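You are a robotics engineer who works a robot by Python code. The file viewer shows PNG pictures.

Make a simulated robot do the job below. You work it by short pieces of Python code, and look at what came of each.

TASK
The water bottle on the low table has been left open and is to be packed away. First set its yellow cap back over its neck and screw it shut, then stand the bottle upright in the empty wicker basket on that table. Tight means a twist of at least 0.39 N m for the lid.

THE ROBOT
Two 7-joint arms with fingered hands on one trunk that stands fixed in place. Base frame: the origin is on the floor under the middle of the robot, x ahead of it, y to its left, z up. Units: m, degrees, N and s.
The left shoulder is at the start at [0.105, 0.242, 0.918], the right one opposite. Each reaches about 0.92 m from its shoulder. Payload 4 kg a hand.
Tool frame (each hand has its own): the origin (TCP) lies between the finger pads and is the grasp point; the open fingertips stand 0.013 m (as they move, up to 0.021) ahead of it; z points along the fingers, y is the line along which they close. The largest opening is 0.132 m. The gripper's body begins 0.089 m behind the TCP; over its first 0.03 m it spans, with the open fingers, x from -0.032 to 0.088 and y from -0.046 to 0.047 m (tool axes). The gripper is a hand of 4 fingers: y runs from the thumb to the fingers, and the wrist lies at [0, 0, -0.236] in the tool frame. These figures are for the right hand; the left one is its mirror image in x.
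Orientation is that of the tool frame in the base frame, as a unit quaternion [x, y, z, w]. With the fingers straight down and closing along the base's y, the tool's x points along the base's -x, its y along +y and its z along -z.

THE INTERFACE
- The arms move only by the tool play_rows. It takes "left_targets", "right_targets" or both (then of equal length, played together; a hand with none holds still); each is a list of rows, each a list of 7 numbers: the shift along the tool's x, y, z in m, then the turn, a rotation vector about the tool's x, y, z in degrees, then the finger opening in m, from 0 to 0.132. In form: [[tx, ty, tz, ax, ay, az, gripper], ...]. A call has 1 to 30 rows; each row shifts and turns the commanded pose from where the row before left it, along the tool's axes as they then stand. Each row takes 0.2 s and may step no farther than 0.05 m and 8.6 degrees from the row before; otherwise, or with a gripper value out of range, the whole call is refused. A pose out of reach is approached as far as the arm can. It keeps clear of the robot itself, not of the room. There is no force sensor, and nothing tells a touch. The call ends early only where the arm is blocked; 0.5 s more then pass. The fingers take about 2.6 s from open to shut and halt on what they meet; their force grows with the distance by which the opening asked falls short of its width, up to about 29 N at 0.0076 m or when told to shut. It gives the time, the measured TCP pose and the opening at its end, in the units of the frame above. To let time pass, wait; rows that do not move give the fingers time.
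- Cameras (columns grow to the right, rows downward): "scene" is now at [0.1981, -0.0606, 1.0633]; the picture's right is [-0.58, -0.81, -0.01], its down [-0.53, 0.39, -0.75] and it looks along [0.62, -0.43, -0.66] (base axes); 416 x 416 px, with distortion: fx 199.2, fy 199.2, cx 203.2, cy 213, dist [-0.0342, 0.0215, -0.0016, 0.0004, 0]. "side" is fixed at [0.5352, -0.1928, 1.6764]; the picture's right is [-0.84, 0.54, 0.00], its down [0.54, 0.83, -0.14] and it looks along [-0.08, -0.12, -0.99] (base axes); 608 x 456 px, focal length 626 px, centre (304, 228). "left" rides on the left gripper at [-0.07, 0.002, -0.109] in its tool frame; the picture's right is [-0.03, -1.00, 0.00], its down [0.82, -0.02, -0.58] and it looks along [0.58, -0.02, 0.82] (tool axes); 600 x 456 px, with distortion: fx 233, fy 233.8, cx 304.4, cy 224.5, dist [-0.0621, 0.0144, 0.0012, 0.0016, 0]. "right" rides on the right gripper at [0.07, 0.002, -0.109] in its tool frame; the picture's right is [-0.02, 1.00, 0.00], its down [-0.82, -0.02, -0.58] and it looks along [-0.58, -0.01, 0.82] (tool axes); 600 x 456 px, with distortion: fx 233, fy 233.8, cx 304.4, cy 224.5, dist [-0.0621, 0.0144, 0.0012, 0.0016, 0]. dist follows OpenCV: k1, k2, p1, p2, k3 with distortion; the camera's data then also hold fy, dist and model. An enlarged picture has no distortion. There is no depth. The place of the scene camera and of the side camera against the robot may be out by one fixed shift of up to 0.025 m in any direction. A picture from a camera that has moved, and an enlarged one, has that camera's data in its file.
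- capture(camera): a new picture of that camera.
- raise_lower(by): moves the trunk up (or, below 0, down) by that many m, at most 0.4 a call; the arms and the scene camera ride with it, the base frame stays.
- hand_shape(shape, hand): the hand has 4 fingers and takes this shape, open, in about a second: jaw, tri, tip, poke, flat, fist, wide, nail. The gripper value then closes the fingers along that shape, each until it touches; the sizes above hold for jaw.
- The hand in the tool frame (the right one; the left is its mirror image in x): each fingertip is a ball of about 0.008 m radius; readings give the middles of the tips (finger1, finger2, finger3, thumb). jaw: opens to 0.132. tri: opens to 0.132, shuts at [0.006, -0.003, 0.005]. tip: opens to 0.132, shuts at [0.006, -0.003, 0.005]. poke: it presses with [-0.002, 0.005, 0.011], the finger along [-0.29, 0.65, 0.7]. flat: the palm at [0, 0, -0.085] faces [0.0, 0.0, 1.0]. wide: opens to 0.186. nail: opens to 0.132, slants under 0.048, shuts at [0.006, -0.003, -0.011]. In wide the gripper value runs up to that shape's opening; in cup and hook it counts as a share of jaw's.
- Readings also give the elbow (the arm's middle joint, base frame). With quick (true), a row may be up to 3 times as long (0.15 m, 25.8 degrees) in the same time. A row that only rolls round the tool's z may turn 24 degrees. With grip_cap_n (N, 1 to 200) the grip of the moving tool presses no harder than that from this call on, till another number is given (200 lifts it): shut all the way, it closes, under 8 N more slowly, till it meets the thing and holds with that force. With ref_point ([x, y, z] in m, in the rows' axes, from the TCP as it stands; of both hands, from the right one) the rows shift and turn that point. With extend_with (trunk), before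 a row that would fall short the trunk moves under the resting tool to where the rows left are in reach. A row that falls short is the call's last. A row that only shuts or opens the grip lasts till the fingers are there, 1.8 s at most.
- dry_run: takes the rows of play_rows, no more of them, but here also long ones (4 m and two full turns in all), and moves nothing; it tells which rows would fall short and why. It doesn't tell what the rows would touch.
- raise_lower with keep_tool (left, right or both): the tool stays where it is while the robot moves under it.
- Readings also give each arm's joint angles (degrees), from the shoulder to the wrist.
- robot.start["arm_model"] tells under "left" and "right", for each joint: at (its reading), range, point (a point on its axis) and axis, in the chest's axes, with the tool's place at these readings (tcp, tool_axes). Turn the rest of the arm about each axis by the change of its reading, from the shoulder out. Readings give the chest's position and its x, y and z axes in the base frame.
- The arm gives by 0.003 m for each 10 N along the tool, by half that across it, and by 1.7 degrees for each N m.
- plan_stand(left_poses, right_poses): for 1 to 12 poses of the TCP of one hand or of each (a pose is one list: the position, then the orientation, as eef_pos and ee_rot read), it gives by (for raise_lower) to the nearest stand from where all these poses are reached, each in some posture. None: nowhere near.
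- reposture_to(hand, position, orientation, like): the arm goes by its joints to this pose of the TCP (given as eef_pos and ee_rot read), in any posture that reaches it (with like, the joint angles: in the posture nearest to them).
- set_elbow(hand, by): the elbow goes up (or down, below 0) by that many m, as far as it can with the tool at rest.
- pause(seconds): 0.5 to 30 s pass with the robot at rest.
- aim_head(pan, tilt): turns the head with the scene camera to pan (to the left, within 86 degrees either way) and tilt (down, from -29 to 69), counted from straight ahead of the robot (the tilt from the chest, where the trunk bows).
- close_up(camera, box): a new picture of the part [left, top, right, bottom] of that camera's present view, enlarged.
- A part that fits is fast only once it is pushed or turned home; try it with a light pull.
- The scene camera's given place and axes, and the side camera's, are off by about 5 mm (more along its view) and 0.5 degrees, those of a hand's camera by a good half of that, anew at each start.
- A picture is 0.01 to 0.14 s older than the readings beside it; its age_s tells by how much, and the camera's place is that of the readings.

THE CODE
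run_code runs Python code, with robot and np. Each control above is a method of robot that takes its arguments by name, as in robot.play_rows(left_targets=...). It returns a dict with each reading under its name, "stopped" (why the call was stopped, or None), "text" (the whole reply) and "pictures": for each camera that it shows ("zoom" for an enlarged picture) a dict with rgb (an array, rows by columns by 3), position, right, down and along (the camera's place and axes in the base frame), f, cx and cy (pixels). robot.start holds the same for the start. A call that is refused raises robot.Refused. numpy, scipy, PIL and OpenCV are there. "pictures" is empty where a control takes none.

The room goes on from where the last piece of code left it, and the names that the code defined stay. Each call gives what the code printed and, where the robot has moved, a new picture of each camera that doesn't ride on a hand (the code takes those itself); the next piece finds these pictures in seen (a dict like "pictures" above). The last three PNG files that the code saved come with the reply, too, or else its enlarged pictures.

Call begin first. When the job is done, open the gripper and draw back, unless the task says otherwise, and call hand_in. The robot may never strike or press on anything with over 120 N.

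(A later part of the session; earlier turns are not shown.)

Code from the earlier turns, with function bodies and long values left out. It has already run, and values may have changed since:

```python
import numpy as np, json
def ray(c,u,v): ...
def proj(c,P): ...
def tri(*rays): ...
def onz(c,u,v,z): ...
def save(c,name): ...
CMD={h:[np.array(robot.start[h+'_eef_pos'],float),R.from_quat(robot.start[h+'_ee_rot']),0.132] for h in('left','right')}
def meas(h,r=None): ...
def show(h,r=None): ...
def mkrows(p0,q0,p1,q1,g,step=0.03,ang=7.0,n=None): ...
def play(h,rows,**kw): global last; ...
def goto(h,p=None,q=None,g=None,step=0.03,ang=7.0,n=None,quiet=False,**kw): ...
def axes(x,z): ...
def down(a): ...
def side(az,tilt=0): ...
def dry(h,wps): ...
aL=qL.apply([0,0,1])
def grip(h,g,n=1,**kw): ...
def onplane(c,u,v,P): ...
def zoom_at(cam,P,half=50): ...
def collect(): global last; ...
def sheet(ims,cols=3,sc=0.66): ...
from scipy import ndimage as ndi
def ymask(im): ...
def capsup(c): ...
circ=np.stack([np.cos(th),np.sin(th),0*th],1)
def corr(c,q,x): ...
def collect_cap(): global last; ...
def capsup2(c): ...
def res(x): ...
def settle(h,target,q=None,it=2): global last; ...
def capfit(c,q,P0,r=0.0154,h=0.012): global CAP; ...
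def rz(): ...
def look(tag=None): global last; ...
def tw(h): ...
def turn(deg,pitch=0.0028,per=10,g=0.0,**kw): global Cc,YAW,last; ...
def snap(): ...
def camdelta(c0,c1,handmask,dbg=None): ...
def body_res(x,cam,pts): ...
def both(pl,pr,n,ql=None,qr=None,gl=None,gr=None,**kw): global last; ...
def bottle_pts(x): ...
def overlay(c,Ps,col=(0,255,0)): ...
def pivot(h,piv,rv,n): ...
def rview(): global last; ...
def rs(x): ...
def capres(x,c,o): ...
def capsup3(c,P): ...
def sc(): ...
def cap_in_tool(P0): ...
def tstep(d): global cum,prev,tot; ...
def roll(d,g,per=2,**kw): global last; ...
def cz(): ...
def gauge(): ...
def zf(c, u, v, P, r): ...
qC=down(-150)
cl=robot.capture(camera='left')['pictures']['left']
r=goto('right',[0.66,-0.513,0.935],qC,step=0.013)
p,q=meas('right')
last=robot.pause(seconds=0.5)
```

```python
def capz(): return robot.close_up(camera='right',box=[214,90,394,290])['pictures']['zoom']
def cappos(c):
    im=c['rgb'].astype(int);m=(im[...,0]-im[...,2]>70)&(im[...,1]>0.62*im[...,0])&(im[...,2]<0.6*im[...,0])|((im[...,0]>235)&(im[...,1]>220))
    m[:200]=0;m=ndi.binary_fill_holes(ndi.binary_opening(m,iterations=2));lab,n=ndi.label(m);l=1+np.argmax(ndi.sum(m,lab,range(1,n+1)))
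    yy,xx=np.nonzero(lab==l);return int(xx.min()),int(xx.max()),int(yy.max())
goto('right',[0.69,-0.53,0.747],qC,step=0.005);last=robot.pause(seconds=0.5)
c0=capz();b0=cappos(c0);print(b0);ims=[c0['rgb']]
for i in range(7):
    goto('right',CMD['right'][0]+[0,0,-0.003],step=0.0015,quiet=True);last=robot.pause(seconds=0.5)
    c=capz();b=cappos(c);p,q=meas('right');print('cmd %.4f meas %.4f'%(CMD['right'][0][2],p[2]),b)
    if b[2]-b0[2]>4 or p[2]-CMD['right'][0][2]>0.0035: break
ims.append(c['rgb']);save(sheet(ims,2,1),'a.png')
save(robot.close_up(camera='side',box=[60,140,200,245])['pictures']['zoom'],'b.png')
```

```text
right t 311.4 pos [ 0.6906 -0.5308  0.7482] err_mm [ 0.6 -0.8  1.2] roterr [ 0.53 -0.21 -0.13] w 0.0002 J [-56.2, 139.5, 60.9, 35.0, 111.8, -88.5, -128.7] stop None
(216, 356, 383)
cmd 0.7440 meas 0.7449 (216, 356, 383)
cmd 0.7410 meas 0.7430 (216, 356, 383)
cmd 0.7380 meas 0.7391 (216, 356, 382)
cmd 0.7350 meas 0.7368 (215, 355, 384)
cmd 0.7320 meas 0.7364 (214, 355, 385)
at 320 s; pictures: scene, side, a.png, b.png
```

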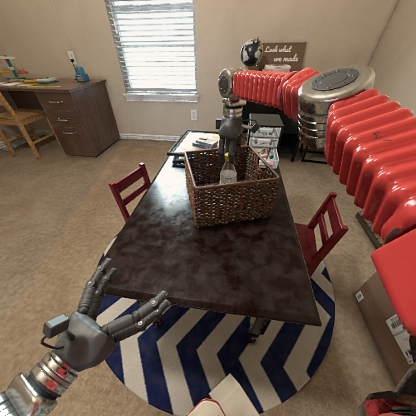

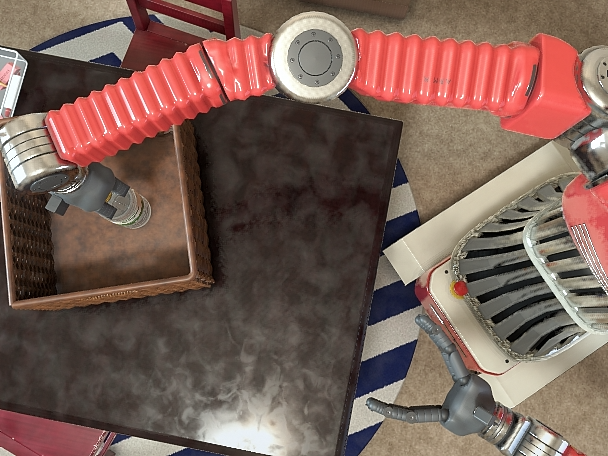

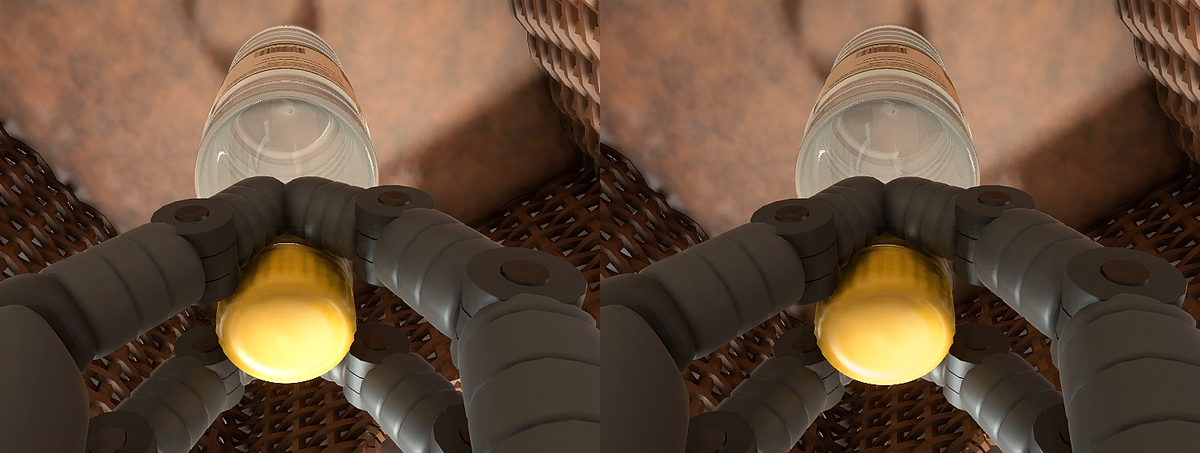

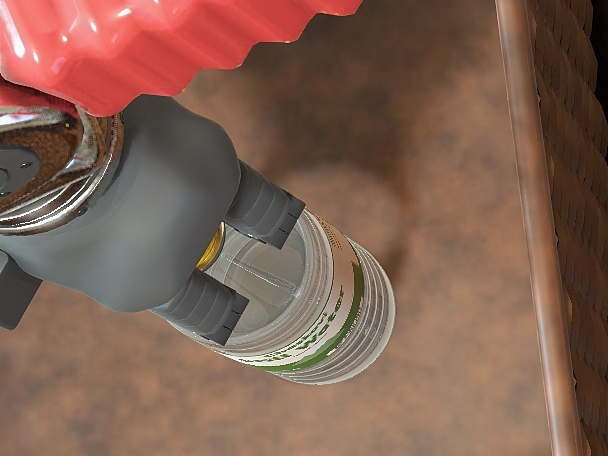

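```python
ims=[]
for g_ in (0.006,0.011,0.016,0.022,0.030):
    grip('right',g_,2);last=robot.pause(seconds=0.5)
    c=capz();b=cappos(c);ims.append(c['rgb']);print('   cap px',b,'z',meas('right')[0][2])
    if abs((b[0]+b[1])/2-285)>24: break
save(sheet(ims,2,1),'a.png')
```

```text
right w 0.0063 [[0.0182, 0.0104, 0.0052], [-0.0184, 0.0124, 0.0058], [-0.0186, -0.0141, 0.0058], [0.0196, -0.011, 0.0053]] t 321.5
   cap px (206, 349, 398) z 0.7329
right w 0.0121 [[0.0182, 0.0127, 0.0049], [-0.0185, 0.0131, 0.0054], [-0.0184, -0.0143, 0.0051], [0.0182, -0.0151, 0.0053]] t 322.9
   cap px (195, 339, 396) z 0.7326
right w 0.0168 [[0.0183, 0.0163, 0.0047], [-0.0178, 0.0167, 0.0056], [-0.0178, -0.0165, 0.0051], [0.0179, -0.0176, 0.0052]] t 324.2
   cap px (190, 334, 394) z 0.7326
right w 0.0214 [[0.0181, 0.0189, 0.0051], [-0.0181, 0.0187, 0.0058], [-0.0181, -0.0188, 0.0045], [0.0189, -0.0185, 0.0049]] t 325.6
   cap px (188, 333, 391) z 0.7326
at 326 s; pictures: scene, side, a.png
```

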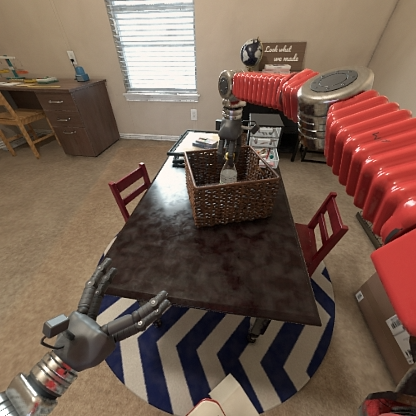

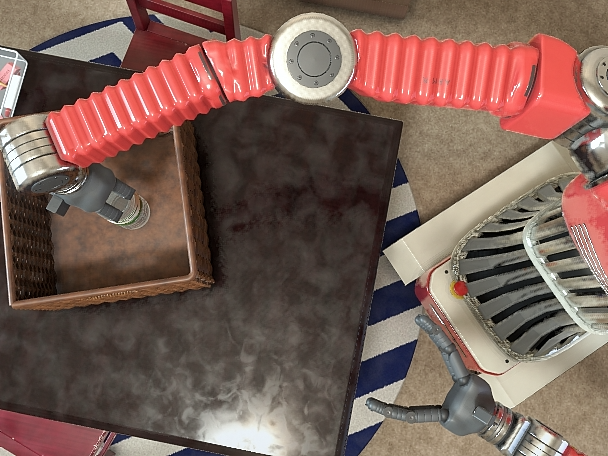

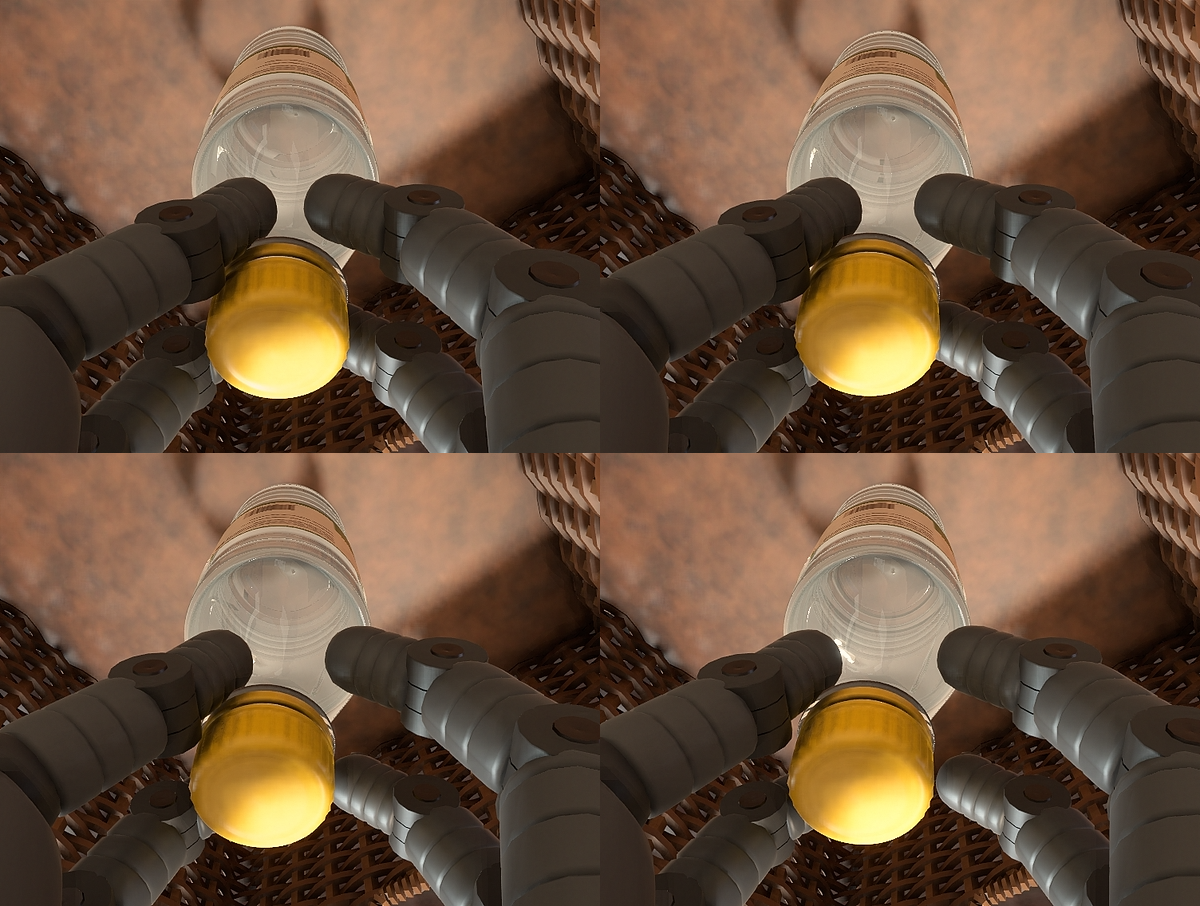

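```python
ims=[]
for g_ in (0.030,0.042,0.07):
    grip('right',g_,2);last=robot.pause(seconds=0.5)
    c=capz();b=cappos(c);ims.append(c['rgb']);print('   cap px',b,'z',meas('right')[0][2])
    if abs((b[0]+b[1])/2-260)>12: break
save(sheet(ims,2,1),'a.png')
```

```text
right w 0.0291 [[0.0182, 0.0232, 0.0049], [-0.0184, 0.023, 0.0064], [-0.0181, -0.0235, 0.0048], [0.0187, -0.0227, 0.0048]] t 326.9
   cap px (188, 333, 391) z 0.7326
right w 0.0398 [[0.0184, 0.0296, 0.0058], [-0.0179, 0.0288, 0.0058], [-0.018, -0.0295, 0.0047], [0.0175, -0.0289, 0.0045]] t 328.4
   cap px (187, 333, 391) z 0.7326
right w 0.0697 [[0.0184, 0.0417, 0.0059], [-0.0182, 0.0419, 0.0067], [-0.0182, -0.0433, 0.0056], [0.0179, -0.0432, 0.0047]] t 330.1
   cap px (187, 333, 391) z 0.7326
at 331 s; pictures: scene, side, a.png
```

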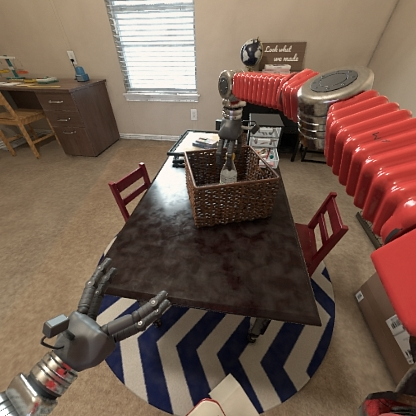

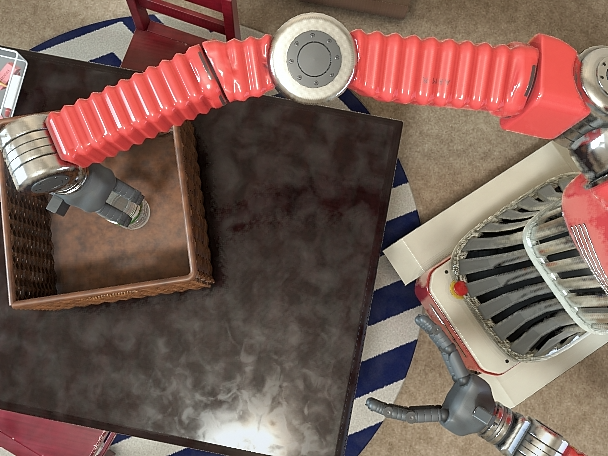

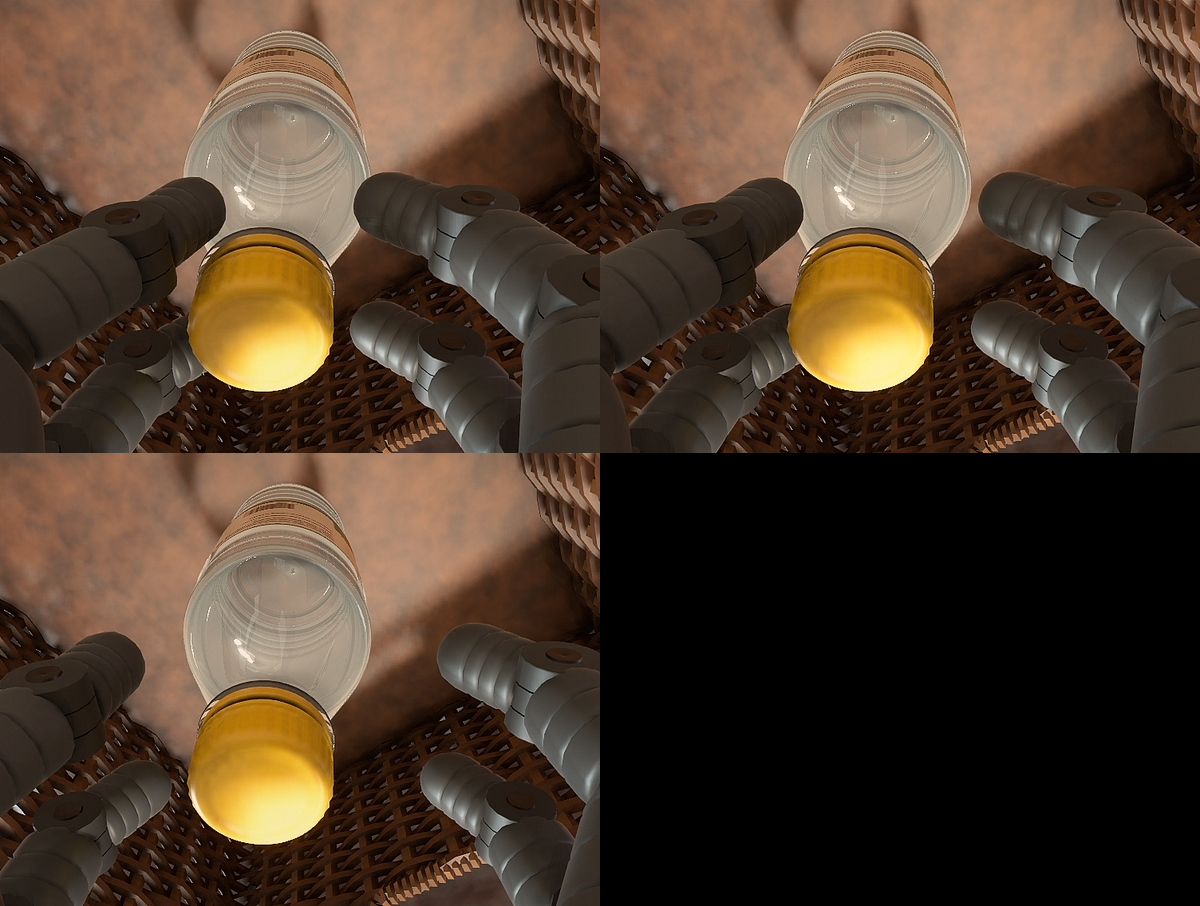

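```python
goto('right',[0.69,-0.53,0.82],qC,g=0.09,step=0.012)
goto('right',[0.64,-0.50,0.88],qC,g=0.132,step=0.02)
goto('right',[0.42,-0.45,0.92],qC,g=0.132,step=0.03)
goto('left',CMD['left'][0]-0.03*aL+[0,0,0.02],step=0.02)
last=robot.pause(seconds=3)
save(robot.close_up(camera='scene',box=[170,115,300,245])['pictures']['zoom'],'a.png')
zs=robot.close_up(camera='side',box=[0,85,300,310])['pictures']['zoom'];save(zs,'b.png')
save(robot.close_up(camera='left',box=[200,30,380,166])['pictures']['zoom'],'c.png')
```

```text
right t 333.3 pos [ 0.6899 -0.5299  0.824 ] err_mm [-0.1  0.1  4. ] roterr [ 0.5  -0.1  -0.13] w 0.0887 J [-52.3, 144.9, 61.1, 23.7, 111.9, -97.0, -134.0] stop None
right t 334.7 pos [ 0.6397 -0.4983  0.8803] err_mm [-0.3  1.7  0.3] roterr [ 0.58  0.04 -0.13] w 0.1317 J [-38.0, 133.5, 59.8, 52.9, 110.1, -99.5, -118.0] stop None
right t 337.4 pos [ 0.4195 -0.4443  0.9218] err_mm [-0.5  5.7  1.8] roterr [ 0.55  0.15 -0.13] w 0.1317 J [-5.7, 105.2, 55.0, 107.1, 113.3, -113.3, -88.1] stop None
left t 338.1 pos [ 0.4362 -0.0455  0.7142] err_mm [ 2.6 -1.4 -0.8] roterr [-0.23  0.02  0.18] w 0.132 J [31.9, 38.8, -48.7, 133.1, -139.0, 17.2, -93.9] stop None
at 341 s; pictures: scene, side, a.png, b.png, c.png
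```

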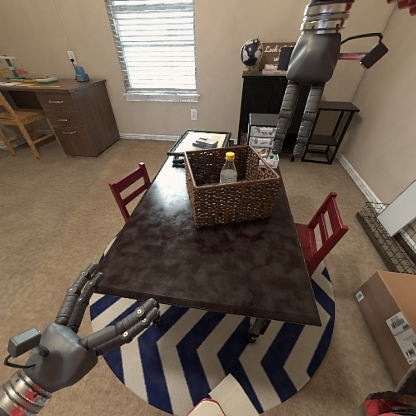

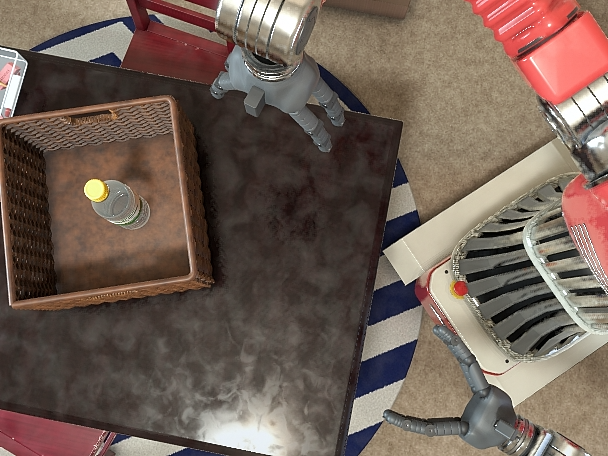

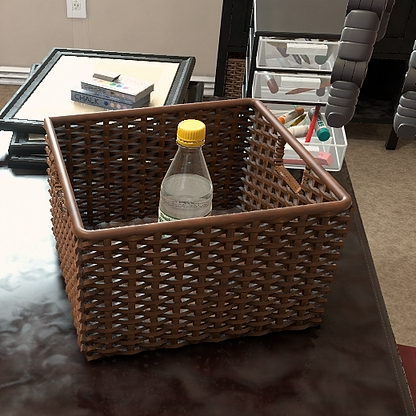

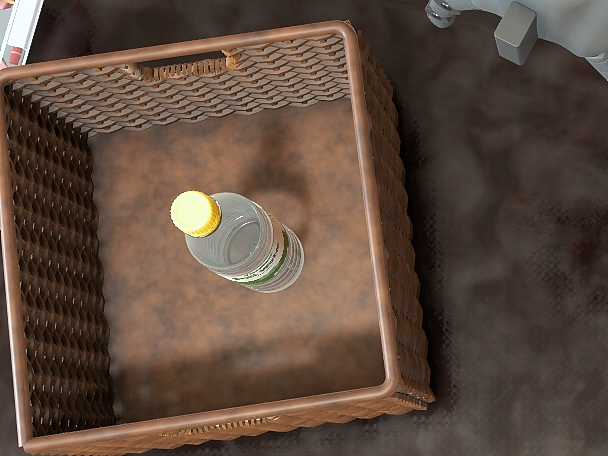

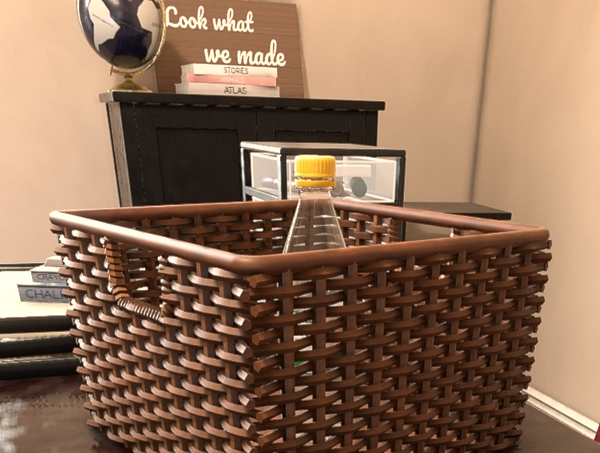

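Request:
hand_in()

```text
Handed in.
```

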